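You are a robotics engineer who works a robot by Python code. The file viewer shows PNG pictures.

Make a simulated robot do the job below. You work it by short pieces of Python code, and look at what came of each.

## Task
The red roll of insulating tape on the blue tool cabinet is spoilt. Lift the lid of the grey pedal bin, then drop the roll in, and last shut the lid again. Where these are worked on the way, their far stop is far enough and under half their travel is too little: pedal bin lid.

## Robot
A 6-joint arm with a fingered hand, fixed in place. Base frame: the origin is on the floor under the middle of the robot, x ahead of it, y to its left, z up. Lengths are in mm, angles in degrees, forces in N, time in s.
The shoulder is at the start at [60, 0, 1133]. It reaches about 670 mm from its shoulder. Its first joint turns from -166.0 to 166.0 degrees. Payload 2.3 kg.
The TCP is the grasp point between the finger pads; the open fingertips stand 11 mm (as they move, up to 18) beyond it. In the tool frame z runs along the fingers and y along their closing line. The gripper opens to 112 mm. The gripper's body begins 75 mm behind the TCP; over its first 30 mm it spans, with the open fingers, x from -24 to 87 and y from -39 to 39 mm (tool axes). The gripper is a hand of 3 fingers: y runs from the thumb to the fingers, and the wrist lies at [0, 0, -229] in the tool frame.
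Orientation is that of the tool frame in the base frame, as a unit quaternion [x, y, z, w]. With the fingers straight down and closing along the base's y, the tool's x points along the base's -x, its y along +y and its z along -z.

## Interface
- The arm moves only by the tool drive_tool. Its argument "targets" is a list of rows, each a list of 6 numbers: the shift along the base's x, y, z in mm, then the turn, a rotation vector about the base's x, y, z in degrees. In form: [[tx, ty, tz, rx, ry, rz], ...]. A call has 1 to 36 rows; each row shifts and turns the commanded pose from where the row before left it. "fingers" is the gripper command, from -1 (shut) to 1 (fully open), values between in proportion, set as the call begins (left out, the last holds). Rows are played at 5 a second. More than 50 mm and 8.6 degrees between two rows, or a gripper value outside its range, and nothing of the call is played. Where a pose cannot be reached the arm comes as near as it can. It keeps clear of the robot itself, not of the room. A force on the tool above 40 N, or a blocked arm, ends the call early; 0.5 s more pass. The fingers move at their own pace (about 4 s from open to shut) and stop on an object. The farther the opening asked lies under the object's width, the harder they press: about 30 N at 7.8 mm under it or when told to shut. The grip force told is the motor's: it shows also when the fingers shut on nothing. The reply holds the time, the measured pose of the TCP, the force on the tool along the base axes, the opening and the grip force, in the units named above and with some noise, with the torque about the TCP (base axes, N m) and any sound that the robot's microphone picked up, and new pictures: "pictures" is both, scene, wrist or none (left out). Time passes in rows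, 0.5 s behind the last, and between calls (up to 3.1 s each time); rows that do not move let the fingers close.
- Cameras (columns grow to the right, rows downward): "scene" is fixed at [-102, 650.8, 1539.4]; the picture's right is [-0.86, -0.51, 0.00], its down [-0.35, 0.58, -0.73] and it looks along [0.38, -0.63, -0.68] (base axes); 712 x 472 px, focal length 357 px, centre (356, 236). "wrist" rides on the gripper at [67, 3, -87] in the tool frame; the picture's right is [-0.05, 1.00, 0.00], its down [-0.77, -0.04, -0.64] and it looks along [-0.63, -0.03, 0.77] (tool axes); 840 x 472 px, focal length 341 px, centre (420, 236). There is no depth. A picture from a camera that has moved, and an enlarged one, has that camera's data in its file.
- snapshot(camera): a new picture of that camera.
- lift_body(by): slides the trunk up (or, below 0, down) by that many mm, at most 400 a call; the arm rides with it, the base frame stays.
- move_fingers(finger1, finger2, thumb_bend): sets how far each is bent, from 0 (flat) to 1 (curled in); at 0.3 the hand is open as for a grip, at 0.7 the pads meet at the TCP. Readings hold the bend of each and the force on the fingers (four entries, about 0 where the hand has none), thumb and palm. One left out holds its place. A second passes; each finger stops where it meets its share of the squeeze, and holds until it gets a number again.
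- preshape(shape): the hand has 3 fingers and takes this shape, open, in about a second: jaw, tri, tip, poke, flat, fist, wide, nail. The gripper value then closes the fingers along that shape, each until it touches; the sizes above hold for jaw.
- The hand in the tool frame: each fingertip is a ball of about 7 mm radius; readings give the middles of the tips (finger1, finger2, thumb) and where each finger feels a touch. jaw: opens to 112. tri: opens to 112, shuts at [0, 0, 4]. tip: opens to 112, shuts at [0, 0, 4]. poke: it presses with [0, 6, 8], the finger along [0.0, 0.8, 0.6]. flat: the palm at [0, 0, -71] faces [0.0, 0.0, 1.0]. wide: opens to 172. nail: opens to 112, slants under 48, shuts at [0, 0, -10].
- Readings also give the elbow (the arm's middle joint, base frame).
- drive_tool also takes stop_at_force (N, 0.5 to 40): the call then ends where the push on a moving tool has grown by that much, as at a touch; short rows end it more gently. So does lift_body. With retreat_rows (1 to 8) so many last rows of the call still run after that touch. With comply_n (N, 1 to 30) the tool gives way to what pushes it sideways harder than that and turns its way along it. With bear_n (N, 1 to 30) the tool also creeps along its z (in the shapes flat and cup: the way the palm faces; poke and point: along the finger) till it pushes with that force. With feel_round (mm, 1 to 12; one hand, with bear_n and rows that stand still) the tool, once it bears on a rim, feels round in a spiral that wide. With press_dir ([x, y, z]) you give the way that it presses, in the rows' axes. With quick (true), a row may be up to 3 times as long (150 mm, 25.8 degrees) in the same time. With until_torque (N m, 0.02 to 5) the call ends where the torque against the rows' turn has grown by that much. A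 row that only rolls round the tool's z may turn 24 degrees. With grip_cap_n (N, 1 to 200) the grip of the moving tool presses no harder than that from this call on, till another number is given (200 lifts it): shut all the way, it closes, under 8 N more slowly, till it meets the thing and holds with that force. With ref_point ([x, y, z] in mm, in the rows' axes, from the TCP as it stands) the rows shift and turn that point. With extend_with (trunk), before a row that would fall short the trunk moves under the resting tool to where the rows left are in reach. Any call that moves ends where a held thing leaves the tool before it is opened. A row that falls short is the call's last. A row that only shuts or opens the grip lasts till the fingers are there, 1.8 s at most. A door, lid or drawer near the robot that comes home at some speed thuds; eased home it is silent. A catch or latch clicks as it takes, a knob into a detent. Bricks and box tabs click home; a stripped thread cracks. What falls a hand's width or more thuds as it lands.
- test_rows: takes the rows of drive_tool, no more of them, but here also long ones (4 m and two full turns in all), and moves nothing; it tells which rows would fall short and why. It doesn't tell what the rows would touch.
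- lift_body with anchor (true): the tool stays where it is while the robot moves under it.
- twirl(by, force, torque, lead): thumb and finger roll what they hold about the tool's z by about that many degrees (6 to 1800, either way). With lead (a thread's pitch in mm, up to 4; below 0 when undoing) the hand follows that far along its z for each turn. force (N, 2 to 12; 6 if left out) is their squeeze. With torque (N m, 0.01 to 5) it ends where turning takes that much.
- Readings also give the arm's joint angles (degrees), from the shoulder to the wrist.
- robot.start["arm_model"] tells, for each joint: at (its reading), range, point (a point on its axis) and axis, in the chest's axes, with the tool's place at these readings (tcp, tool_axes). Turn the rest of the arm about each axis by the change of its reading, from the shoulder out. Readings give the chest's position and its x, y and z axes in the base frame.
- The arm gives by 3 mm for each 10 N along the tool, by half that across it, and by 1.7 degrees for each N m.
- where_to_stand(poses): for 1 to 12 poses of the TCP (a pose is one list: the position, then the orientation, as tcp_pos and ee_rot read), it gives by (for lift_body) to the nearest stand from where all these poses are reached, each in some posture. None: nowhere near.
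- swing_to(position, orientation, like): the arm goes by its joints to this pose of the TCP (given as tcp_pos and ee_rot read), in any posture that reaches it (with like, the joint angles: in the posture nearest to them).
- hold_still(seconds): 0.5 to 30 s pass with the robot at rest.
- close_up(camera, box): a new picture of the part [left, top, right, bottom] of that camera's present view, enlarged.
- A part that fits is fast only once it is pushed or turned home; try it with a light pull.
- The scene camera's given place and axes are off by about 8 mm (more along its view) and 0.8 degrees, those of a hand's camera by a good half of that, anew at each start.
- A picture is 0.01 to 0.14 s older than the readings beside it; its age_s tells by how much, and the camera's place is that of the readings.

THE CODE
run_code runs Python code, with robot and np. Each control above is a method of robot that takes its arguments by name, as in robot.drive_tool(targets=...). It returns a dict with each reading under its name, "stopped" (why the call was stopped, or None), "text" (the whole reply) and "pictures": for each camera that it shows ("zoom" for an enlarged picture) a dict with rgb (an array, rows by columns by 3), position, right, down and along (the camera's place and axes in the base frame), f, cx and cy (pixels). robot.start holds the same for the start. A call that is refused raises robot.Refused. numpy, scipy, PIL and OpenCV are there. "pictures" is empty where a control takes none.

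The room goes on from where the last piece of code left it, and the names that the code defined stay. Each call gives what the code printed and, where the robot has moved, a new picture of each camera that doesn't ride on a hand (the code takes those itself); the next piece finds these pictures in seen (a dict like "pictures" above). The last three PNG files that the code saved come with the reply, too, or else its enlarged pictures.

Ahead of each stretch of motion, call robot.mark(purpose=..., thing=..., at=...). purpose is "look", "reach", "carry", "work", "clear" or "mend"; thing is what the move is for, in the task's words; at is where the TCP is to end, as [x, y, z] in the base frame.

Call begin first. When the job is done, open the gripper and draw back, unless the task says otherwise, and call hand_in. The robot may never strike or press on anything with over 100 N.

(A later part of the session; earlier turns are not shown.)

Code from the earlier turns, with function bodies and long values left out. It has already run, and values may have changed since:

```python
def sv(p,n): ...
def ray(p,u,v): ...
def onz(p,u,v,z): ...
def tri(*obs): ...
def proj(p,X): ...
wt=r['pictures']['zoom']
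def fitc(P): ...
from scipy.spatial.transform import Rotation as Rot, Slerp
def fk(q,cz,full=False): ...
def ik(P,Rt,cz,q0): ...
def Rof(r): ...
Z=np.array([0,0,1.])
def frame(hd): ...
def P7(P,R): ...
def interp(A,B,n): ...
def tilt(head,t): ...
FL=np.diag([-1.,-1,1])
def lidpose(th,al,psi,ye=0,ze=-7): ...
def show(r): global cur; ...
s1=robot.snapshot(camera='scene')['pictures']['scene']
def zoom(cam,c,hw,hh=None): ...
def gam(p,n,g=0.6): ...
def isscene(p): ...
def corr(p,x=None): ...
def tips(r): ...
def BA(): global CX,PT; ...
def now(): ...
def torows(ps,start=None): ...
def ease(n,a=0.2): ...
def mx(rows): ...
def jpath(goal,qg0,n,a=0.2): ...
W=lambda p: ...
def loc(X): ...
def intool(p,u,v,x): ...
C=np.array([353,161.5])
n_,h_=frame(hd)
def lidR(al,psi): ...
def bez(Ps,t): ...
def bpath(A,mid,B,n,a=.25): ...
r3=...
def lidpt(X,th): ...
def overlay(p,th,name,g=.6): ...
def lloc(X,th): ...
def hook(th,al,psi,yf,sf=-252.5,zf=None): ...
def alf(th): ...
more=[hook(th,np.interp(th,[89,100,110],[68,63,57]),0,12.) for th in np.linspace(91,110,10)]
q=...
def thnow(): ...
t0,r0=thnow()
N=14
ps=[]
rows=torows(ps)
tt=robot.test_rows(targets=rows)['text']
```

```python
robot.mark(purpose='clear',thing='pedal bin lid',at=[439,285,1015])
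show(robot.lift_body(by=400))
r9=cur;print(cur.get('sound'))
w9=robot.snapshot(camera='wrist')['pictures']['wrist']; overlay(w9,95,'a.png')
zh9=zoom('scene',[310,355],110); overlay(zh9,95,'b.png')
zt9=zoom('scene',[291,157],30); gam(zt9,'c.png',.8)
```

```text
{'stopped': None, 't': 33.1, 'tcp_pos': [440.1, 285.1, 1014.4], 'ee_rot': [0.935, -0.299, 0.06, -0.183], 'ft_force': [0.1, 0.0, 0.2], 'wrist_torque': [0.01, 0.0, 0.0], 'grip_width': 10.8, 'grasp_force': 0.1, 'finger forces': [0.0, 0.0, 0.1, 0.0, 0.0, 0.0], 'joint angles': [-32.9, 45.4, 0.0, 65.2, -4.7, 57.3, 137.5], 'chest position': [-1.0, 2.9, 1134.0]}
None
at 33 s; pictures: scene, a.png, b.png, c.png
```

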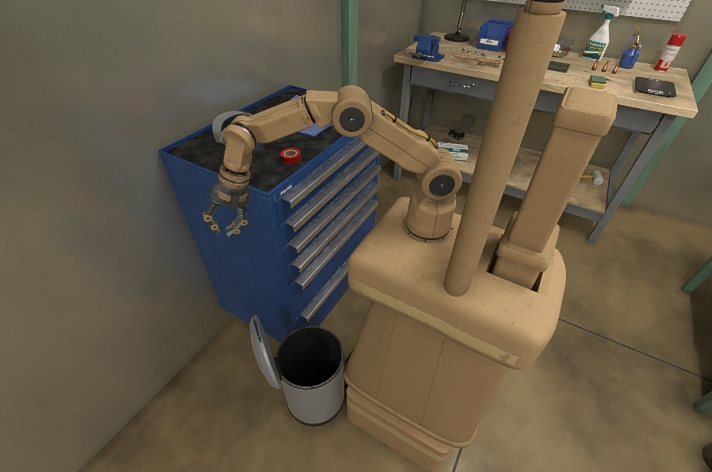

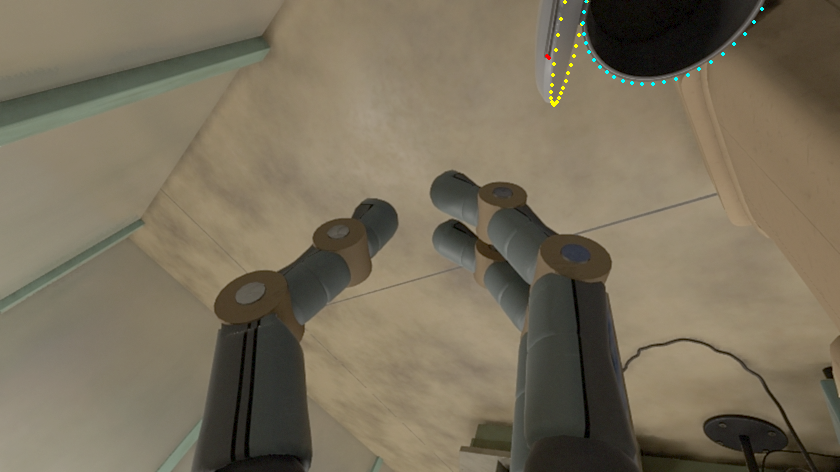

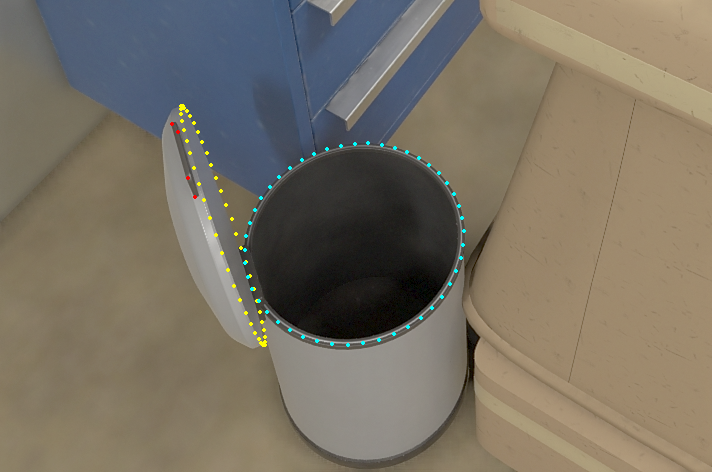

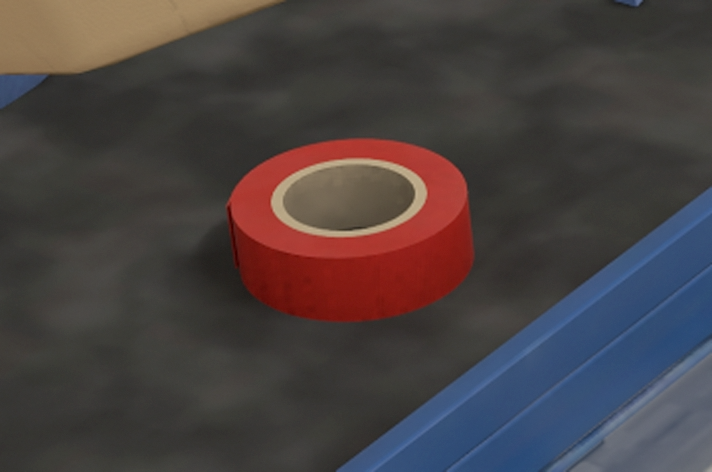

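```python
T,e=tri((corr(zt9),349.5,197.5),(corr(wt),393,256));print(T,e)
print(fitc([onz(corr(zt9),*q,T[2]) for q in [(231,207),(270,160),(355,138),(440,158),(467,190),(430,237),(340,257),(260,241)]]))
for hgt in (17,19,21,23,25): print(hgt,fitc([onz(corr(zt9),*q,T[2]-hgt) for q in [(240,277),(270,307),(345,321),(420,305),(473,258)]]),fitc([onz(corr(wt),*q,T[2]-hgt) for q in [(275,185),(320,128),(393,111),(470,130),(516,182)]]))
Rt=tilt(-12,23)@FL
G=np.array([T[0],T[1],T[2]-9])-4*Rt[:,2]
print(ik(G,Rt,1134,[10,50,0,50,0,60,90]))
preT=(G+np.array([-22,5,62]),Rt)
ps=bpath(now(),[np.array([480,200,1060.]),np.array([520,-50,1085.])],preT,18)
rows=torows(ps);tt=robot.test_rows(targets=torows(ps+[(G,Rt)]))['text'];print(mx(rows),tt)
if tt.startswith('every row'):
    robot.mark(purpose='reach',thing='red roll of insulating tape',at=G.round().tolist())
    show(robot.drive_tool(targets=rows,fingers=0.6))
    r10=cur
    w10=robot.snapshot(camera='wrist')['pictures']['wrist']; gam(w10,'a.png',.8)
    zh10=zoom('scene',proj(corr(s1),G+[0,0,35]),60); gam(zh10,'b.png',.8)
    print(proj(corr(w10),T),proj(corr(zh10),np.array(tips(cur))))
```

```text
[ 563.1 -105.9  978.4] [0.7, 0.7]
(array([ 564.4, -106.7]), np.float64(30.7), np.float64(0.39))
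17 (array([ 563. , -104.4]), np.float64(31.0), np.float64(0.32)) (array([ 560.6, -105.5]), np.float64(30.6), np.float64(0.08))
19 (array([ 565.3, -107. ]), np.float64(31.1), np.float64(0.32)) (array([ 562.6, -105.7]), np.float64(30.8), np.float64(0.08))
21 (array([ 567.6, -109.6]), np.float64(31.2), np.float64(0.32)) (array([ 564.5, -105.9]), np.float64(30.9), np.float64(0.08))
23 (array([ 569.9, -112.1]), np.float64(31.3), np.float64(0.32)) (array([ 566.4, -106.1]), np.float64(31.1), np.float64(0.08))
25 (array([ 572.3, -114.7]), np.float64(31.4), np.float64(0.32)) (array([ 568.3, -106.3]), np.float64(31.3), np.float64(0.08))
(array([ 11.88959158,  59.84027423,   0.        ,  48.80586459,
       -15.12148497,  56.39461416,  75.14272845]), np.float64(9.521368593669233e-12))
(18, np.float64(29.9), np.float64(2.7)) every row is in reach
fingertips at the last pose, as now bent (base frame): [[569.0, -121.0, 974.0], [551.0, -117.0, 967.0], [565.0, -94.0, 970.0]]
{'stopped': None, 't': 37.0, 'tcp_pos': [538.5, -100.5, 1036.7], 'ee_rot': [0.975, -0.101, 0.198, 0.019], 'ft_force': [-0.3, 0.0, -0.2], 'wrist_torque': [-0.03, -0.03, 0.0], 'grip_width': 89.4, 'grasp_force': 0.0, 'finger forces': [0.0, 0.1, 0.0, 0.1, 0.1, 0.1], 'joint angles': [12.1, 47.0, 0.0, 56.8, -16.6, 62.3, 72.8], 'chest position': [-0.8, 2.0, 1133.4]}
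[416.94636229 143.45190058] [[446.36566901 163.57813502]
 [470.48084377 188.08563841]
 [301.35111963 245.92665145]]
at 37 s; pictures: scene, a.png, b.png
```

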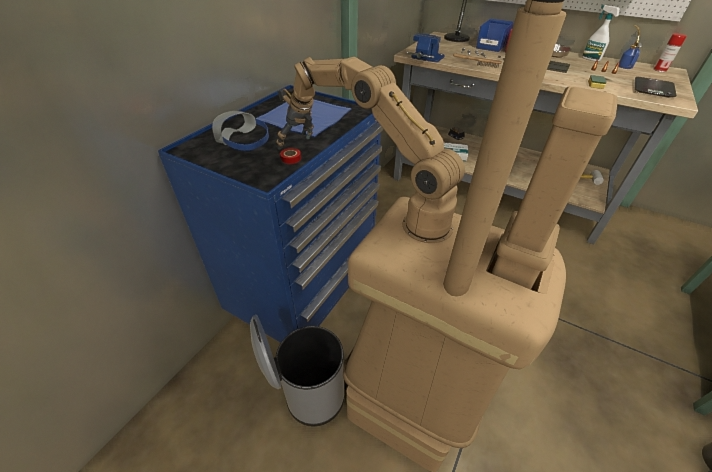

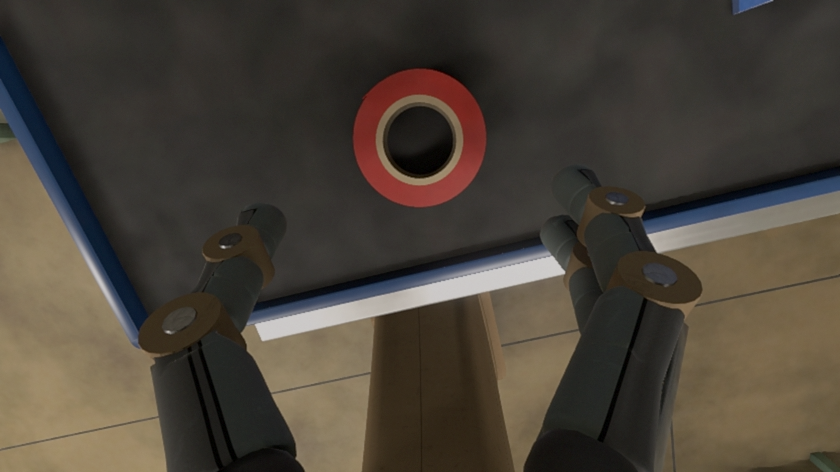

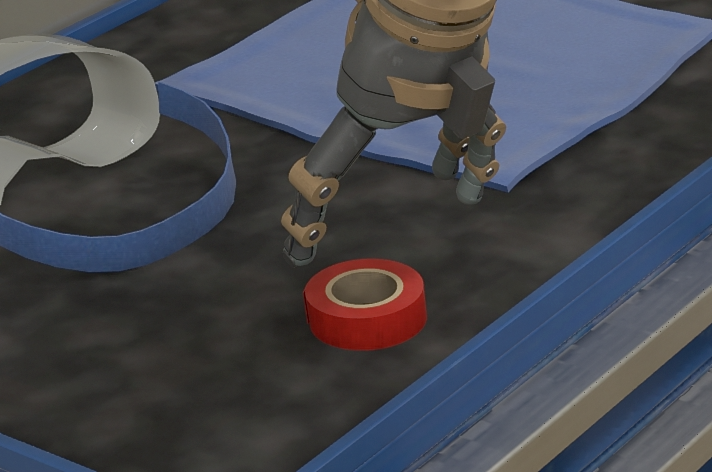

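```python
print(tri((corr(zt9),349.5,197.5),(corr(wt),393,256),(corr(w10),419.5,141)))
for z in (976,978,980,982): print(z,fitc([onz(corr(w10),*q,z) for q in [(353.5,138),(420,68.5),(486,136),(420,207),(372,186),(467,186)]]))
print(cur['fingertips'])
for t,uv in zip(tips(cur),[(446,166),(470,190),(300,250)]):
    o,d=ray(corr(zh10),*uv);v=t-o;print((d*(v@d)-v).round(1))
for tl in (19,20,21): print(tl,ik(np.array([564,-107,975.]),tilt(-12,tl)@FL,1134,cur['joint angles'])[0].round())
```

```text
(array([ 563.9, -106.7,  977.7]), [0.7, 0.9, 0.6])
976 (array([ 563.7, -107.2]), np.float64(31.4), np.float64(0.08))
978 (array([ 563.7, -107.2]), np.float64(31.0), np.float64(0.08))
980 (array([ 563.7, -107.3]), np.float64(30.7), np.float64(0.08))
982 (array([ 563.7, -107.3]), np.float64(30.3), np.float64(0.08))
[[10.4, 51.5, 5.2], [-9.4, 50.9, 4.4], [0.1, -52.0, 4.2]]
[-0.1  0.6 -1.1]
[ 0.   0.6 -0.9]
[ 0.1  1.3 -1.7]
19 [ 12.  74.   0.  18. -23.  82.  67.]
20 [ 12.  68.   0.  31. -20.  72.  70.]
21 [ 12.  65.   0.  37. -18.  67.  72.]
at 37 s; pictures: none, as the robot has not moved
```

```python
Rt=tilt(-12,21.5)@FL
G=np.array([563.9,-107.2,971.8])-4.6*Rt[:,2]
ps=bpath(now(),[G+[0,0,30]],(G,Rt),8,.3)
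rows=torows(ps);tt=robot.test_rows(targets=rows)['text'];print(mx(rows),tt)
if tt.startswith('every row'):
    robot.mark(purpose='reach',thing='red roll of insulating tape',at=G.round().tolist())
    show(robot.drive_tool(targets=rows));print(np.round(tips(cur),1))
    if cur['stopped'] is None and max(cur['finger forces'])<3:
        show(robot.drive_tool(targets=[[0]*6],fingers=-0.1,grip_cap_n=12));print(cur['text'])
    w11=robot.snapshot(camera='wrist')['pictures']['wrist']; gam(w11,'a.png',.8)
    zh11=zoom('scene',proj(corr(s1),G+[0,0,25]),60); gam(zh11,'b.png',.8)
```

```text
(8, np.float64(11.4), np.float64(0.3)) every row is in reach
fingertips at the last pose, as now bent (base frame): [[563.0, -160.0, 975.0], [545.0, -157.0, 967.0], [575.0, -58.0, 972.0]]
{'stopped': None, 't': 39.0, 'tcp_pos': [562.9, -108.2, 976.8], 'ee_rot': [0.977, -0.101, 0.187, 0.023], 'ft_force': [0.6, 0.7, -0.4], 'wrist_torque': [-0.01, -0.01, 0.0], 'grip_width': 89.4, 'grasp_force': 0.1, 'finger forces': [0.1, 0.1, 0.1, 0.0, 0.1, 0.0], 'joint angles': [12.0, 63.0, 0.0, 41.2, -17.5, 63.4, 72.7], 'chest position': [-0.7, 2.0, 1133.4]}
[[ 563.6 -161.   976.2]
 [ 545.5 -156.6  969.6]
 [ 575.2  -57.7  972.6]]
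{'stopped': None, 't': 40.7, 'tcp_pos': [563.0, -108.3, 977.3], 'ee_rot': [0.977, -0.101, 0.184, 0.021], 'ft_force': [0.6, -1.2, 1.4], 'wrist_torque': [-0.05, 0.01, -0.01], 'grip_width': 54.2, 'grasp_force': 11.6, 'finger forces': [5.8, 6.7, 0.0, 0.1, 10.7, 0.0], 'joint angles': [12.1, 63.9, 0.0, 39.1, -17.8, 65.3, 71.9], 'chest position': [-0.9, 1.8, 1133.4]}
t: 40.7
tcp_pos: [563.0, -108.3, 977.3]
ee_rot: [0.977, -0.101, 0.184, 0.021]
ft_force: [0.6, -1.2, 1.4]
mean force: [0.05, -0.65, 1.15]
wrist_torque: [-0.05, 0.01, -0.01]
grip_width: 54.2
grasp_force: 11.6
shape: jaw
bend: [0.52, 0.52, 0.49]
finger forces: [5.8, 6.7, 0.0, 0.1, 10.7, 0.0]
fingertips: [[9.5, 31.6, 3.8], [-10.0, 32.1, 4.0], [-0.5, -36.3, 3.0]]
touch: [[8.8, 27.7, 4.2], [-10.1, 29.3, 7.6], [0.0, -32.3, 5.1]]
joint angles: [12.1, 63.9, 0.0, 39.1, -17.8, 65.3, 71.9]
elbow: [274.8, -45.0, 1206.0]
joints allow a turn about the tool's z of: [100.0, -240.0]
trunk travel left (down, up): [-488.0, 102.0]
chest position: [-0.9, 1.8, 1133.4]
chest axes: [[1.0, 0.0, 0.0002], [0.0, 1.0, -0.0007], [-0.0002, 0.0007, 1.0]]
at 41 s; pictures: scene, a.png, b.png
```

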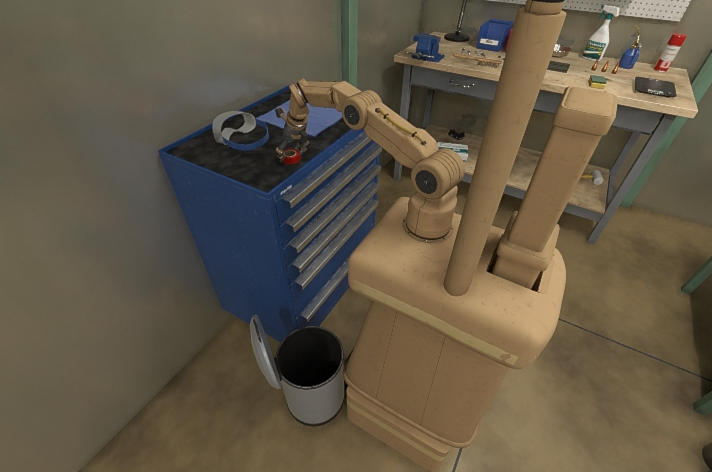

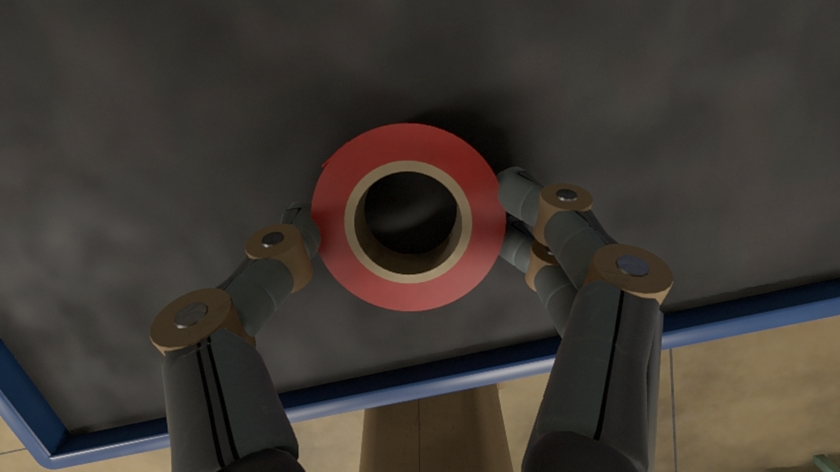

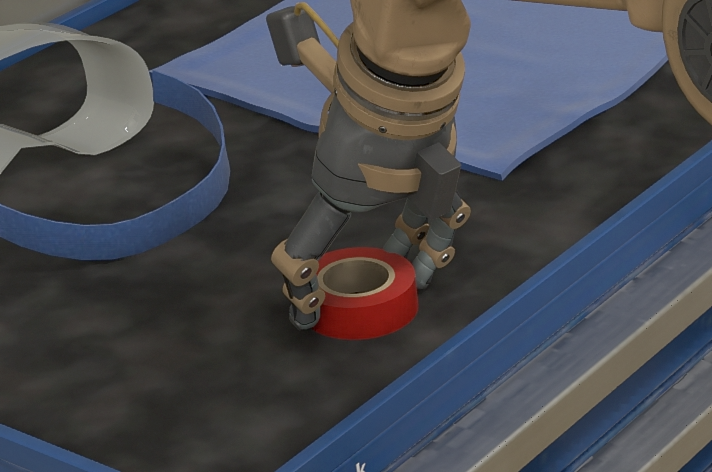

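```python
D=(np.array([350,158,715.]),lidR(76,-8))
ps=bpath(now(),[np.array([553,-106,1090.]),np.array([420,-20,1085.]),np.array([345,150,1080.]),np.array([350,158,900.])],D,26,.22)
rows=torows(ps);tt=robot.test_rows(targets=rows)['text'];print(mx(rows),tt)
q=cur['joint angles'];ok=True
for p,R in ps:
    c=p+R@[87,0,-87]
    if (p[0]>405 and p[0]<535 and p[2]<1010) or (c[0]>430 and c[2]<1000): ok=False
for p,R in ps[::2]:
    q,e=ik(p,R,1134,q);print(p.round(),(p+R@[87,0,-87]).round(),q.round())
if tt.startswith('every row') and ok:
    robot.mark(purpose='carry',thing='red roll of insulating tape',at=[350,158,315])
    show(robot.drive_tool(targets=rows))
    w12=robot.snapshot(camera='wrist')['pictures']['wrist']; overlay(w12,95,'a.png',.8)
```

```text
(26, np.float64(31.1), np.float64(1.4)) would fall short: row 18, 19, 20, 22 (row 18: joint 6 at its end (1 is at the shoulder); short by 22.0 mm and 1.0 degrees; another posture of the arm reaches the last pose; with extend_with the robot looks for a place from which the rows are in reach)
fingertips at the last pose, as now bent (base frame): [[341.0, 128.0, 703.0], [325.0, 140.0, 700.0], [372.0, 188.0, 719.0]]
[ 563. -108.  981.] [ 611. -118. 1093.] [ 12.  63.   0.  39. -18.  66.  72.]
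[ 558. -106. 1003.] [ 606. -118. 1115.] [ 12.  60.   0.  40. -19.  70.  71.]
[ 535.  -90. 1037.] [ 585. -106. 1149.] [ 11.  48.   0.  53. -19.  69.  75.]
[ 493.  -52. 1059.] [ 543.  -73. 1170.] [  7.  33.   0.  74. -17.  62.  84.]
[ 452.   -6. 1061.] [ 502.  -32. 1170.] [  0.  22.   0.  92. -17.  56.  95.]
[ 415.   41. 1045.] [ 465.   10. 1153.] [ -9.  16.   0. 105. -17.  48. 111.]
[ 386.   85. 1013.] [ 436.   48. 1119.] [-18.  16.   0. 115. -18.  38. 128.]
[367. 119. 965.] [ 417.   77. 1069.] [-25.  22.   0. 121. -21.  25. 148.]
[356. 141. 908.] [ 406.   94. 1010.] [-29.  34.   0. 122. -31.  12. 172.]
[351. 152. 847.] [400. 100. 947.] [-28.  48.   0. 116. -25.   3. 172.]
[350. 157. 786.] [398. 100. 884.] [-31.  63.   0. 112.  20. -12. 140.]
[350. 158. 741.] [397.  98. 837.] [-30.  73.   0. 104.  13. -16. 150.]
[350. 158. 718.] [397.  96. 814.] [-30.  79.   0.  99.  10. -17. 154.]
at 41 s; pictures: scene
```

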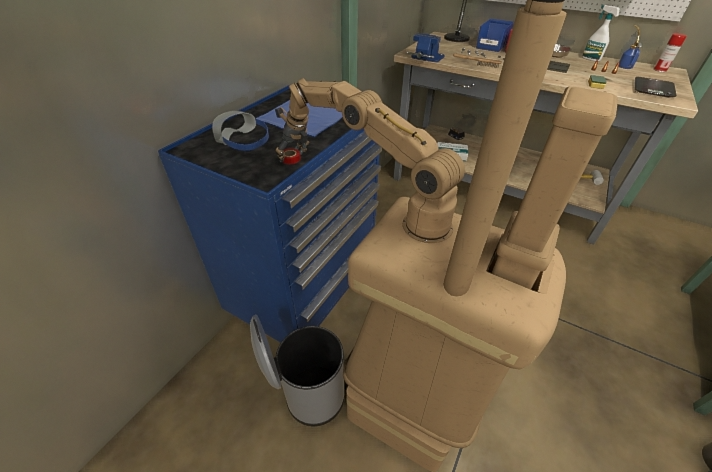

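```python
for al,psi in ((76,10),(72,14),(78,16),(70,8)):
    D=(np.array([350,158,740.]),lidR(al,psi))
    ps=bpath(now(),[np.array([553,-106,1085.]),np.array([420,-20,1075.]),np.array([350,150,1070.]),np.array([350,158,900.])],D,26,.22)
    rows=torows(ps);tt=robot.test_rows(targets=rows)['text'];print(al,psi,mx(rows),tt)
    q=cur['joint angles'];Q=[]
    for p,R in ps:
        q,e=ik(p,R,1134,q);Q.append(q)
    Q=np.array(Q);print(Q[[8,12,15,18,21,25]].round(),np.abs(np.diff(Q,axis=0)).max(0).round(),(D[0]+D[1]@[87,0,-87]).round(),W(D).round())
```

```text
76 10 (26, np.float64(29.4), np.float64(1.9)) every row is in reach
fingertips at the last pose, as now bent (base frame): [[340.0, 129.0, 725.0], [324.0, 139.0, 728.0], [371.0, 188.0, 744.0]]
[[  3.  28.   0.  82. -16.  66.  87.]
 [-11.  21.   0. 104.  -9.  52. 107.]
 [-18.  29.   0. 112.   3.  35. 116.]
 [-20.  46.   0. 111.  28.  21. 103.]
 [-19.  66.   0. 100.  56.  19.  78.]
 [-17.  76.   0.  91.  61.  21.  72.]] [ 3.  8.  0. 10. 11.  6. 10.] [422.  86. 808.] [351.  90. 959.]
72 14 (26, np.float64(29.4), np.float64(2.1)) every row is in reach
fingertips at the last pose, as now bent (base frame): [[341.0, 130.0, 722.0], [324.0, 140.0, 727.0], [371.0, 188.0, 747.0]]
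[[  4.  29.   0.  81. -14.  67.  84.]
 [ -9.  21.   0. 104.  -5.  53. 101.]
 [-16.  29.   0. 112.  11.  36. 105.]
 [-17.  47.   0. 111.  40.  24.  87.]
 [-15.  67.   0. 100.  62.  25.  64.]
 [-13.  78.   0.  90.  65.  27.  60.]] [ 3.  7.  0. 10. 11.  6. 10.] [425.  81. 800.] [356.  70. 951.]
78 16 (26, np.float64(29.4), np.float64(2.1)) every row is in reach
fingertips at the last pose, as now bent (base frame): [[340.0, 129.0, 725.0], [323.0, 139.0, 730.0], [371.0, 189.0, 743.0]]
[[  3.  30.   0.  79. -17.  70.  85.]
 [-10.  23.   0. 100.  -9.  58. 103.]
 [-17.  32.   0. 107.   3.  43. 111.]
 [-18.  49.   0. 104.  21.  31. 103.]
 [-16.  68.   0.  93.  37.  30.  90.]
 [-15.  80.   0.  82.  39.  32.  87.]] [ 3.  7.  0. 10.  7.  5.  5.] [431.  86. 798.] [375.  84. 955.]
70 8 (26, np.float64(29.4), np.float64(1.9)) every row is in reach
fingertips at the last pose, as now bent (base frame): [[341.0, 130.0, 722.0], [325.0, 140.0, 725.0], [371.0, 187.0, 748.0]]
[[  4.  27.   0.  85. -13.  63.  86.]
 [-10.  19.   0. 108.  -4.  47. 104.]
 [-17.  27.   0. 117.  12.  28. 109.]
 [-19.  45.   0. 117.  58.  15.  74.]
 [-17.  65.   0. 107.  96.  19.  35.]
 [-16.  76.   0.  98.  98.  22.  31.]] [ 3.  8.  0. 11. 20.  6. 19.] [416.  81. 810.] [331.  76. 953.]
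at 41 s; pictures: scene
```

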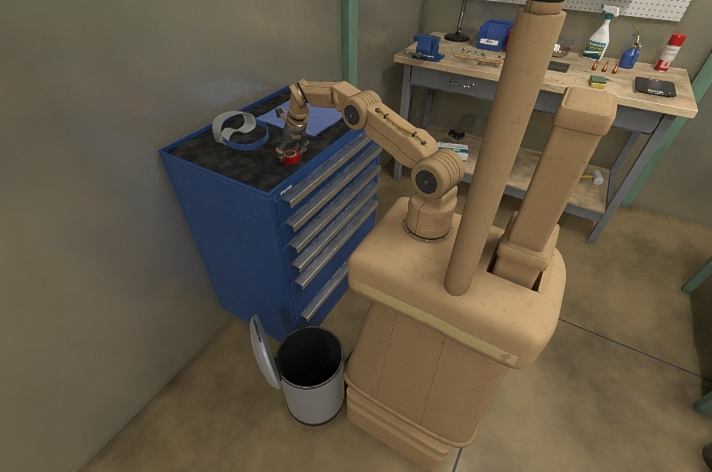

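```python
D=(np.array([348,162,735.]),lidR(85,9))
ps=bpath(now(),[np.array([553,-106,1085.]),np.array([420,-20,1075.]),np.array([348,155,1070.]),np.array([348,162,900.])],D,26,.22)
rows=torows(ps);tt=robot.test_rows(targets=rows)['text'];print(mx(rows),tt)
q=cur['joint angles'];Q=[];ok=True
for p,R in ps:
    q,e=ik(p,R,1134,q);Q.append(q);c=p+R@[87,0,-87]
    if (p[0]>405 and p[0]<535 and p[2]<1010) or (c[0]>432 and c[2]<1000): ok=False
Q=np.array(Q);dq=np.abs(np.diff(Q,axis=0)).max(0);print(Q[[8,12,15,18,21,25]].round(),dq.round(),(D[0]+D[1]@[87,0,-87]).round(),W(D).round(),ok)
if tt.startswith('every row') and ok and dq.max()<13:
    robot.mark(purpose='carry',thing='red roll of insulating tape',at=[348,162,335])
    show(robot.drive_tool(targets=rows))
    w12=robot.snapshot(camera='wrist')['pictures']['wrist']; overlay(w12,95,'a.png',.8)
```

```text
(26, np.float64(29.8), np.float64(1.8)) every row is in reach
fingertips at the last pose, as now bent (base frame): [[337.0, 131.0, 725.0], [321.0, 142.0, 728.0], [369.0, 193.0, 734.0]]
[[  0.  29.   0.  81. -20.  68.  91.]
 [-14.  23.   0. 101. -16.  57. 113.]
 [-22.  32.   0. 106.  -9.  43. 126.]
 [-25.  49.   0. 103.   4.  30. 127.]
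 [-23.  68.   0.  91.  17.  25. 119.]
 [-22.  79.   0.  81.  21.  26. 115.]] [ 4.  7.  0. 10.  5.  5.  6.] [426.  99. 807.] [366. 125. 960.] True
{'stopped': None, 't': 47.0, 'tcp_pos': [348.6, 163.0, 734.1], 'ee_rot': [0.95, -0.3, -0.057, -0.064], 'ft_force': [-0.3, -0.5, -0.6], 'wrist_torque': [0.02, -0.03, -0.02], 'grip_width': 54.0, 'grasp_force': 12.2, 'finger forces': [6.0, 5.1, 0.0, 0.0, 11.3, 0.0], 'joint angles': [-22.3, 78.6, 0.0, 81.7, 20.6, 25.7, 115.5], 'chest position': [-0.4, 2.6, 1132.2]}
at 47 s; pictures: scene, a.png
```

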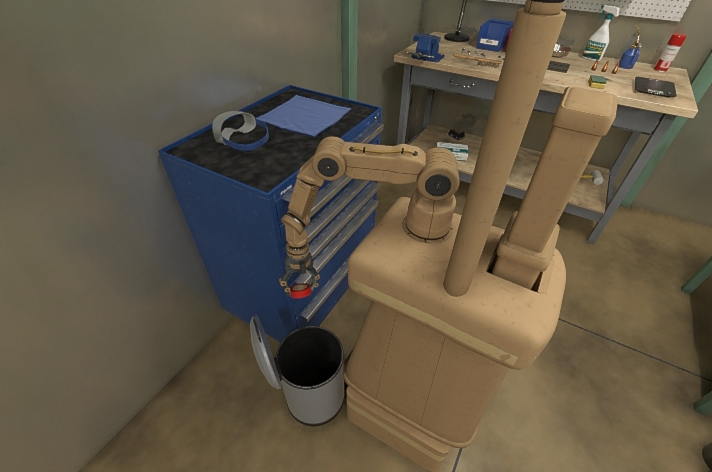

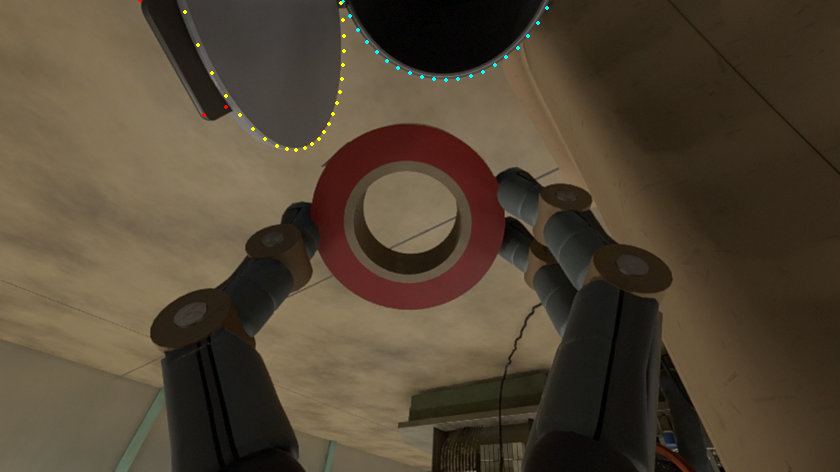

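```python
robot.mark(purpose='carry',thing='red roll of insulating tape',at=[348,162,335])
show(robot.lift_body(by=-400))
zh13=zoom('scene',[310,355],110); overlay(zh13,95,'a.png')
p=np.array(cur['tcp_pos'])
if cur['stopped'] is None and np.linalg.norm(p[:2]-C)<20 and p[2]<360 and cur['grasp_force']>5:
    robot.mark(purpose='clear',thing='red roll of insulating tape',at=p.round().tolist())
    show(robot.drive_tool(targets=[[0]*6],fingers=0.4));print(cur['text'])
    zh14=zoom('scene',[310,355],70); gam(zh14,'b.png')
    w14=robot.snapshot(camera='wrist')['pictures']['wrist']; gam(w14,'c.png',.5)
```

```text
{'stopped': None, 't': 51.9, 'tcp_pos': [349.1, 161.8, 334.2], 'ee_rot': [0.95, -0.299, -0.058, -0.064], 'ft_force': [0.0, -0.2, -0.4], 'wrist_torque': [-0.01, 0.01, -0.04], 'grip_width': 53.7, 'grasp_force': 11.7, 'finger forces': [5.9, 5.9, 0.1, 0.1, 11.8, 0.0], 'joint angles': [-22.3, 79.4, 0.0, 80.8, 20.4, 25.9, 115.6], 'chest position': [-0.5, 1.1, 735.9]}
{'stopped': None, 't': 53.4, 'tcp_pos': [349.2, 161.8, 334.0], 'ee_rot': [0.95, -0.3, -0.057, -0.064], 'ft_force': [-0.8, -0.7, -0.6], 'wrist_torque': [0.0, -0.03, -0.02], 'grip_width': 77.0, 'grasp_force': 0.1, 'finger forces': [0.1, 0.0, 0.0, 0.1, 0.0, 0.0], 'joint angles': [-22.3, 79.5, 0.0, 80.7, 20.5, 25.8, 115.5], 'chest position': [-0.6, 1.1, 736.0]}
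t: 53.4
tcp_pos: [349.2, 161.8, 334.0]
ee_rot: [0.95, -0.3, -0.057, -0.064]
ft_force: [-0.8, -0.7, -0.6]
mean force: [0.05, -0.01, -0.22]
wrist_torque: [0.0, -0.03, -0.02]
grip_width: 77.0
grasp_force: 0.1
shape: jaw
bend: [0.42, 0.42, 0.43]
finger forces: [0.1, 0.0, 0.0, 0.1, 0.0, 0.0]
fingertips: [[10.4, 46.4, 4.8], [-9.9, 44.7, 4.0], [-0.5, -47.0, 4.4]]
joint angles: [-22.3, 79.5, 0.0, 80.7, 20.5, 25.8, 115.5]
elbow: [273.0, 88.0, 748.4]
joints allow a turn about the tool's z of: [50.0, -290.0]
trunk travel left (down, up): [-88.0, 502.0]
chest position: [-0.6, 1.1, 736.0]
chest axes: [[1.0, 0.0, 0.0002], [0.0, 1.0, -0.0016], [-0.0002, 0.0016, 1.0]]
heard: thud
at 53 s; pictures: scene, a.png, b.png, c.png
```

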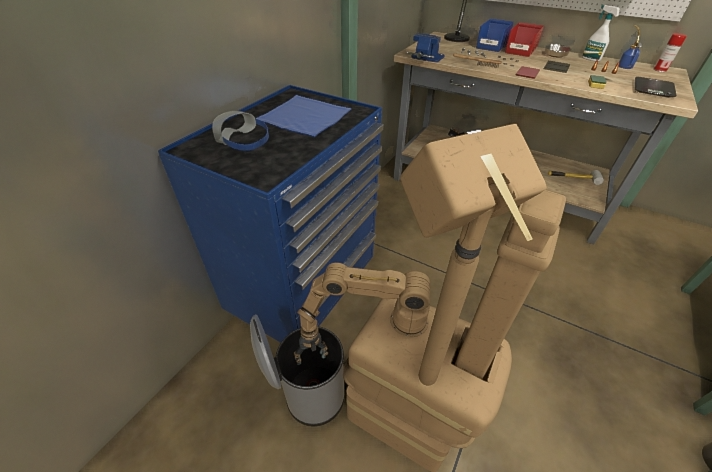

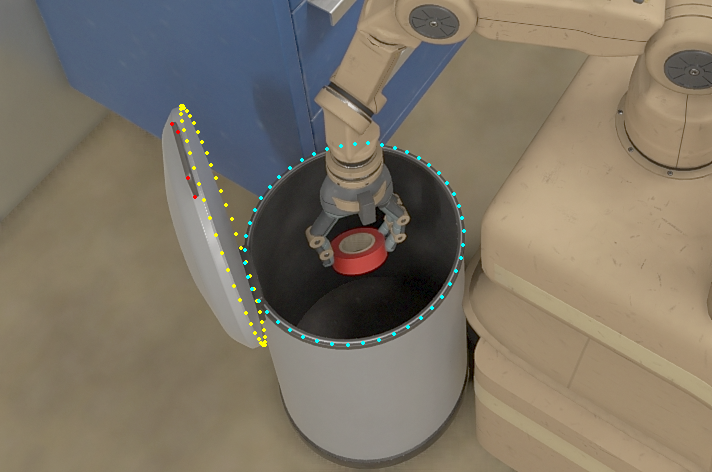

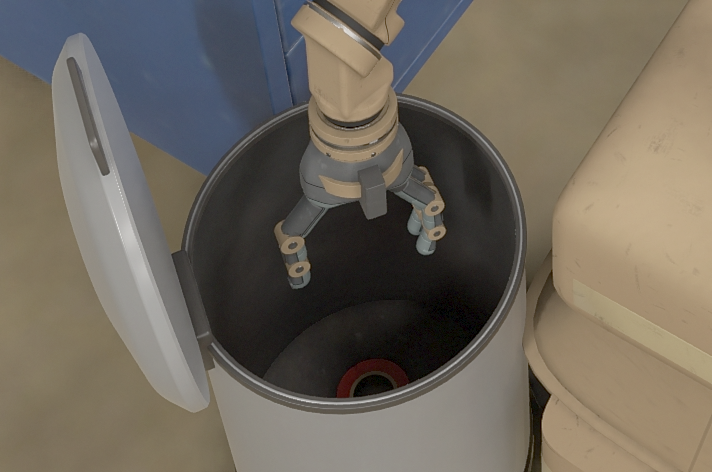

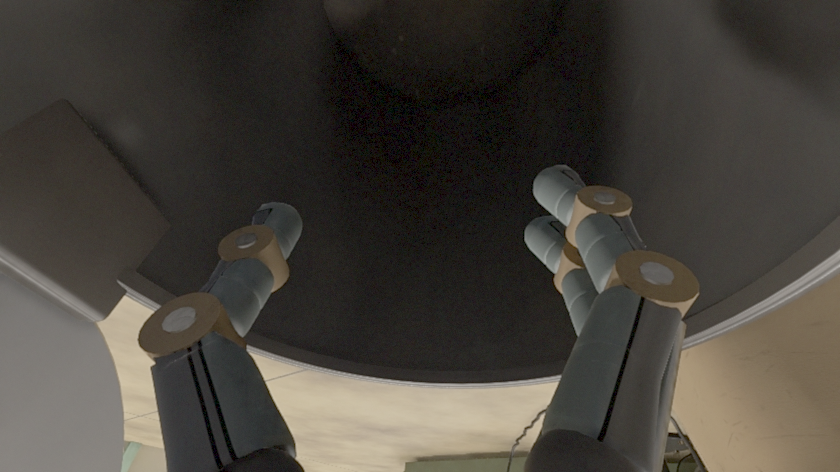

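```python
g=hook(95.2,72,0,15.3,sf=-245.8,zf=-13.6)
up=-(np.cos(np.radians(95))*n_-np.sin(np.radians(95))*Z)
A=now()
ctrl=[A[0],np.array([345,158,560.]),np.array([345,160,690.]),g[0]+95*up-12*n_,g[0]+60*up,g[0]+16*up]
ts=np.linspace(0,1,300);X=np.array([bez(ctrl,t) for t in ts]+[g[0]+d*up for d in np.linspace(15,0,16)])
s=np.r_[0,np.cumsum(np.linalg.norm(np.diff(X,axis=0),axis=1))]
v=np.minimum(np.minimum(30,6+np.sqrt(s)*3),4+0.2*(s[-1]-s));tm=np.r_[0,np.cumsum(np.diff(s)/v[1:])];N=int(np.ceil(tm[-1]))
sl=Slerp([0,1],Rot.from_matrix([A[1],g[1]]));ps=[]
for t in np.linspace(0,tm[-1],N+1)[1:]:
    si=np.interp(t,tm,s);u=np.clip((si/s[-1]-.25)/.65,0,1);u=u*u*(3-2*u)
    ps.append((np.array([np.interp(si,s,X[:,k]) for k in range(3)]),sl(u).as_matrix()))
rows=torows(ps);tt=robot.test_rows(targets=rows)['text'];print(mx(rows),tt)
q=cur['joint angles'];ok=True
for p,R in ps:
    q,e=ik(p,R,736,q);a=lloc(p+R@[0,-15.3,3.4],95.2);b=lloc(p+R@[0,15.3,4.2],95.2)
    for c in (a,b):
        if np.hypot(max(0,-265-c[0]),max(0,abs(c[2]-2.3)-2))<9: ok=False
    print(p.round(),a,b,q.round())
print(ok)
if ok and tt.startswith('every row'):
    robot.mark(purpose='reach',thing='pedal bin lid',at=g[0].round().tolist())
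    show(robot.drive_tool(targets=rows,fingers=-0.7))
    print(cur['fingertips'],[lloc(t,95.2) for t in tips(cur)])
    w15=robot.snapshot(camera='wrist')['pictures']['wrist']; overlay(w15,95,'a.png')
    zh15=zoom('scene',[310,355],110); overlay(zh15,95,'b.png')
```

```text
(23, np.float64(29.3), np.float64(2.2)) every row is in reach
fingertips at the last pose, as now bent (base frame): [[420.0, 239.0, 588.0], [404.0, 251.0, 589.0], [463.0, 317.0, 617.0]]
[349. 162. 348.] [  15.8    3.7 -107.8] [  22.     3.9 -137.8] [-22.  76.   0.  84.  20.  26. 116.]
[349. 161. 369.] [  -4.7    3.9 -110.1] [   1.5    4.  -140.1] [-22.  71.   0.  88.  19.  27. 117.]
[348. 161. 395.] [ -30.8    4.  -112.8] [ -24.6    4.2 -142.8] [-22.  65.   0.  92.  17.  28. 118.]
[348. 161. 424.] [ -60.     4.2 -115.4] [ -53.8    4.3 -145.4] [-22.  59.   0.  96.  14.  31. 120.]
[348. 162. 453.] [ -89.2    4.3 -117.4] [ -83.     4.5 -147.4] [-23.  53.   0.  98.  10.  35. 122.]
[349. 163. 483.] [-118.5    4.4 -118.5] [-112.1    4.6 -148.4] [-23.  47.   0. 100.   8.  39. 123.]
[351. 166. 512.] [-148.1    4.4 -118.2] [-141.2    4.6 -148.1] [-23.  42.   0. 101.   5.  43. 124.]
[354. 169. 541.] [-177.6    4.3 -116.3] [-170.     4.6 -146. ] [-23.  36.   0. 102.   3.  47. 125.]
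[358. 175. 569.] [-207.     4.2 -112.1] [-198.6    4.4 -141.5] [-24.  32.   0. 101.   1.  50. 126.]
[363. 183. 597.] [-235.8    3.9 -104.8] [-226.5    4.2 -134. ] [-25.  28.   0.  99.  -1.  54. 128.]
[371. 194. 623.] [-263.3    3.6  -93.6] [-253.     3.8 -122.5] [-26.  26.   0.  95.  -4.  58. 129.]
[383. 208. 645.] [-288.1    3.   -77.5] [-276.9    3.1 -106. ] [-28.  27.   0.  88.  -6.  63. 131.]
[396. 227. 662.] [-307.4    2.3  -56.1] [-295.5    2.4  -84.3] [-30.  29.   0.  79.  -9.  67. 132.]
[410. 245. 670.] [-317.4    1.5  -33.9] [-305.     1.6  -61.9] [-31.  34.   0.  70. -12.  72. 134.]
[422. 261. 669.] [-318.4    0.8  -14. ] [-305.8    0.9  -41.8] [-32.  39.   0.  61. -13.  75. 134.]
[431. 273. 661.] [-312.     0.4    1.1] [-299.2    0.4  -26.8] [-33.  44.   0.  55. -14.  77. 135.]
[436. 278. 650.] [-3.015e+02  1.000e-01  9.500e+00] [-2.887e+02  1.000e-01 -1.830e+01] [-33.  47.   0.  52. -14.  76. 135.]
[437. 280. 639.] [-290.8    0.    12.9] [-278.     0.   -14.9] [-34.  48.   0.  53. -13.  73. 136.]
[437. 281. 630.] [-281.7    0.    14. ] [-268.9    0.   -13.8] [-34.  48.   0.  55. -12.  71. 137.]
[437. 280. 622.] [-274.1   -0.    14.2] [-261.3    0.   -13.7] [-34.  48.   0.  57. -11.  68. 137.]
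[437. 280. 616.] [-267.9   -0.    14.2] [-255.1    0.   -13.6] [-34.  48.   0.  58. -11.  66. 137.]
[436. 279. 611.] [-262.8   -0.    14.2] [-250.    -0.   -13.6] [-34.  49.   0.  59. -10.  65. 138.]
[436. 279. 607.] [-258.6   -0.    14.2] [-245.8   -0.   -13.6] [-33.  49.   0.  60.  -9.  64. 138.]
True
{'stopped': None, 't': 58.3, 'tcp_pos': [435.7, 280.0, 606.7], 'ee_rot': [0.942, -0.297, 0.046, -0.151], 'ft_force': [-0.2, 0.8, -0.1], 'wrist_torque': [-0.01, 0.0, -0.02], 'grip_width': 18.0, 'grasp_force': 0.1, 'finger forces': [0.0, 0.0, 0.0, 0.1, 0.0, 0.1], 'joint angles': [-33.2, 48.7, 0.0, 60.2, -8.9, 64.0, 136.9], 'chest position': [-0.6, 1.3, 736.0]}
[[10.2, 14.4, 4.0], [-10.7, 15.3, 3.7], [0.4, -16.2, 2.7]] [array([-246.3,   -9.3,  -12.3]), array([-246.3,   11.6,  -13.3]), array([-259.6,    0.6,   15.2])]
at 58 s; pictures: scene, a.png, b.png
```

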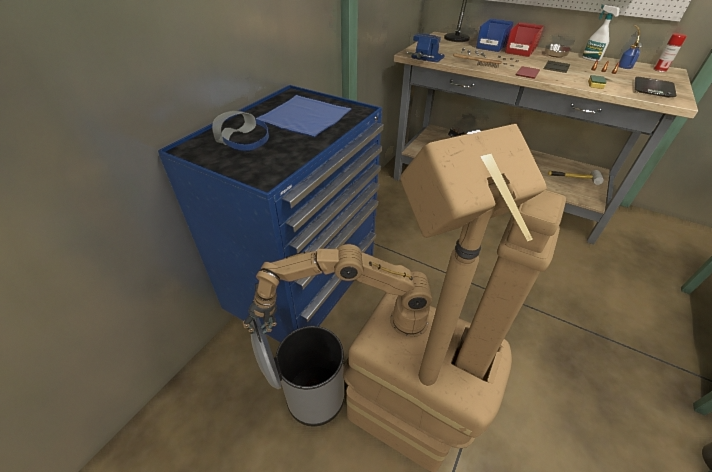

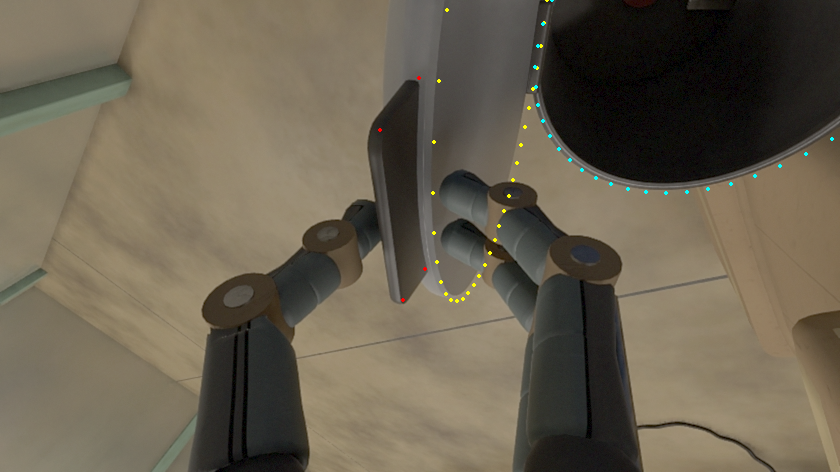

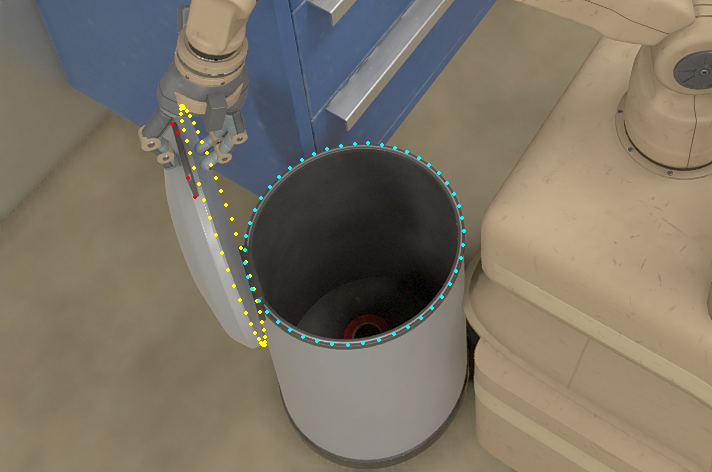

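```python
ps=[]
for t in ease(18,.3):
    th=95.2-45.2*t
    ps.append(hook(th,np.interp(th,[50,70,85,95.2],[55,66.5,73,72]),np.interp(th,[50,80],[8,0]),15.2,sf=np.interp(th,[82,95.2],[-252.8,-245.3]),zf=np.interp(th,[60,95.2],[-6.7,-13.6])))
rows=torows(ps);tt=robot.test_rows(targets=rows)['text'];print(mx(rows),tt)
if tt.startswith('every row'):
    robot.mark(purpose='work',thing='pedal bin lid',at=hook(0,38,22,32)[0].round().tolist())
    show(robot.drive_tool(targets=rows))
    th=thnow()[0];print(thnow(),cur.get('touch'),cur['text'].split('\n')[-1])
    w16=robot.snapshot(camera='wrist')['pictures']['wrist']; overlay(w16,th,'a.png')
    zh16=zoom('scene',[310,355],110); overlay(zh16,th,'b.png')
```

```text
(18, np.float64(15.3), np.float64(2.2)) every row is in reach
fingertips at the last pose, as now bent (base frame): [[335.0, 119.0, 540.0], [318.0, 129.0, 543.0], [341.0, 144.0, 560.0]]
{'stopped': None, 't': 62.3, 'tcp_pos': [333.3, 132.1, 553.2], 'ee_rot': [0.912, -0.272, 0.027, -0.305], 'ft_force': [0.1, -0.2, -0.9], 'wrist_torque': [-0.04, -0.03, 0.01], 'grip_width': 17.3, 'grasp_force': 0.1, 'finger forces': [0.2, 0.4, 0.0, 0.0, 0.0, 0.0], 'joint angles': [-1.7, 25.8, 0.0, 135.2, 75.4, 37.9, 35.6], 'chest position': [-0.8, 0.8, 736.0]}
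(np.float64(49.84602497872876), np.float64(252.67427649050467)) [None, [-10.2, 9.2, 4.2], None] chest axes: [[1.0, 0.0, 0.0005], [0.0, 1.0, -0.0012], [-0.0005, 0.0012, 1.0]]
at 62 s; pictures: scene, a.png, b.png
```

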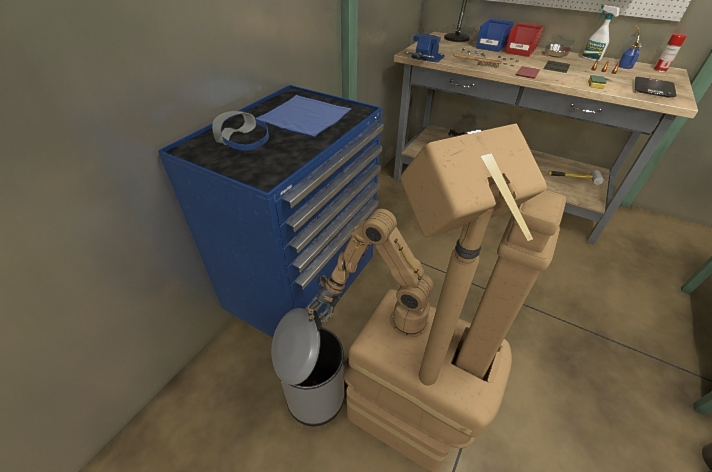

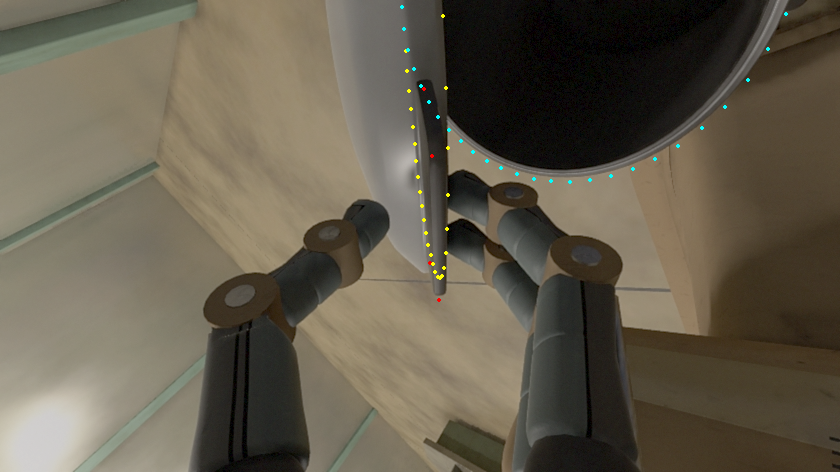

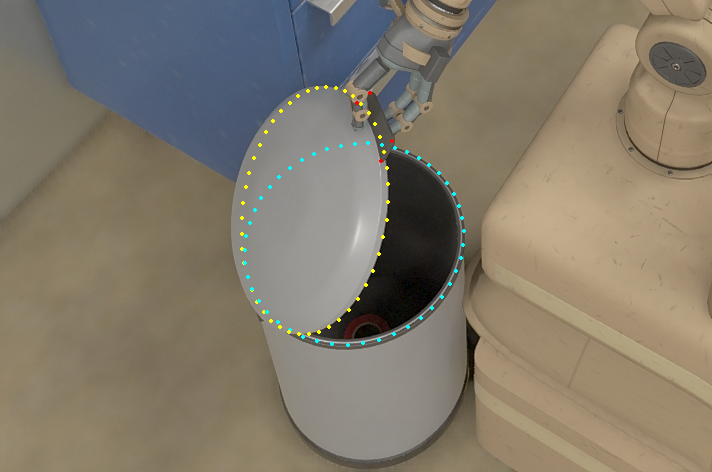

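```python
st=np.array([1,2,3,3.6,3.8,3.8,3.8,3.8,3.8,3.8,3.6,3.2,2.8,2.3,1.8,1.4,1.0,.8,.6,.5,.4,.4]);ths=49.85-np.cumsum(st)/st.sum()*51.1
ps=[]
for i,th in enumerate(ths):
    u=max(th,0)/50
    ps.append(hook(th,38+17*u,22-14*u,15.2+16.8*min(1,(i+1)/6),sf=np.interp(th,[3,15],[-254.3,-252.3])))
rows=torows(ps);tt=robot.test_rows(targets=rows)['text'];print(mx(rows),tt,ps[-1][0],r3['tcp_pos'])
if tt.startswith('every row'):
    robot.mark(purpose='work',thing='pedal bin lid',at=ps[-1][0].round().tolist())
    show(robot.drive_tool(targets=rows,fingers=-0.08))
    print(thnow(),cur['text'])
    w17=robot.snapshot(camera='wrist')['pictures']['wrist']; overlay(w17,0,'a.png')
    zh17=zoom('scene',[310,355],110); overlay(zh17,0,'b.png')
```

```text
(22, np.float64(16.7), np.float64(1.7)) every row is in reach
fingertips at the last pose, as now bent (base frame): [[292.0, 59.0, 349.0], [273.0, 64.0, 353.0], [293.0, 77.0, 376.0]] [287.55112408  66.46461232 364.99831322] [287.7, 64.0, 365.8]
{'stopped': None, 't': 66.9, 'tcp_pos': [286.7, 65.1, 366.1], 'ee_rot': [0.868, -0.185, -0.033, -0.46], 'ft_force': [-0.6, -0.6, 0.1], 'wrist_torque': [0.02, 0.03, 0.01], 'grip_width': 50.8, 'grasp_force': 0.0, 'finger forces': [0.1, 0.0, 0.0, 0.0, 0.0, 0.0], 'joint angles': [30.8, 88.7, 0.0, 97.9, 55.0, 61.6, -8.1], 'chest position': [-0.3, 0.7, 736.2]}
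(np.float64(-1.5924631799094844), np.float64(255.6514228397722)) t: 66.9
tcp_pos: [286.7, 65.1, 366.1]
ee_rot: [0.868, -0.185, -0.033, -0.46]
ft_force: [-0.6, -0.6, 0.1]
wrist_torque: [0.02, 0.03, 0.01]
grip_width: 50.8
grasp_force: 0.0
shape: jaw
bend: [0.52, 0.52, 0.52]
finger forces: [0.1, 0.0, 0.0, 0.0, 0.0, 0.0]
fingertips: [[10.7, 31.4, 5.5], [-10.1, 32.0, 3.4], [0.3, -33.5, 3.0]]
joint angles: [30.8, 88.7, 0.0, 97.9, 55.0, 61.6, -8.1]
elbow: [257.3, -115.7, 711.1]
joints allow a turn about the tool's z of: [180.0, -160.0]
trunk travel left (down, up): [-88.0, 502.0]
chest position: [-0.3, 0.7, 736.2]
chest axes: [[1.0, 0.0, 0.0004], [0.0, 1.0, -0.0007], [-0.0004, 0.0007, 1.0]]
at 67 s; pictures: scene, a.png, b.png
```

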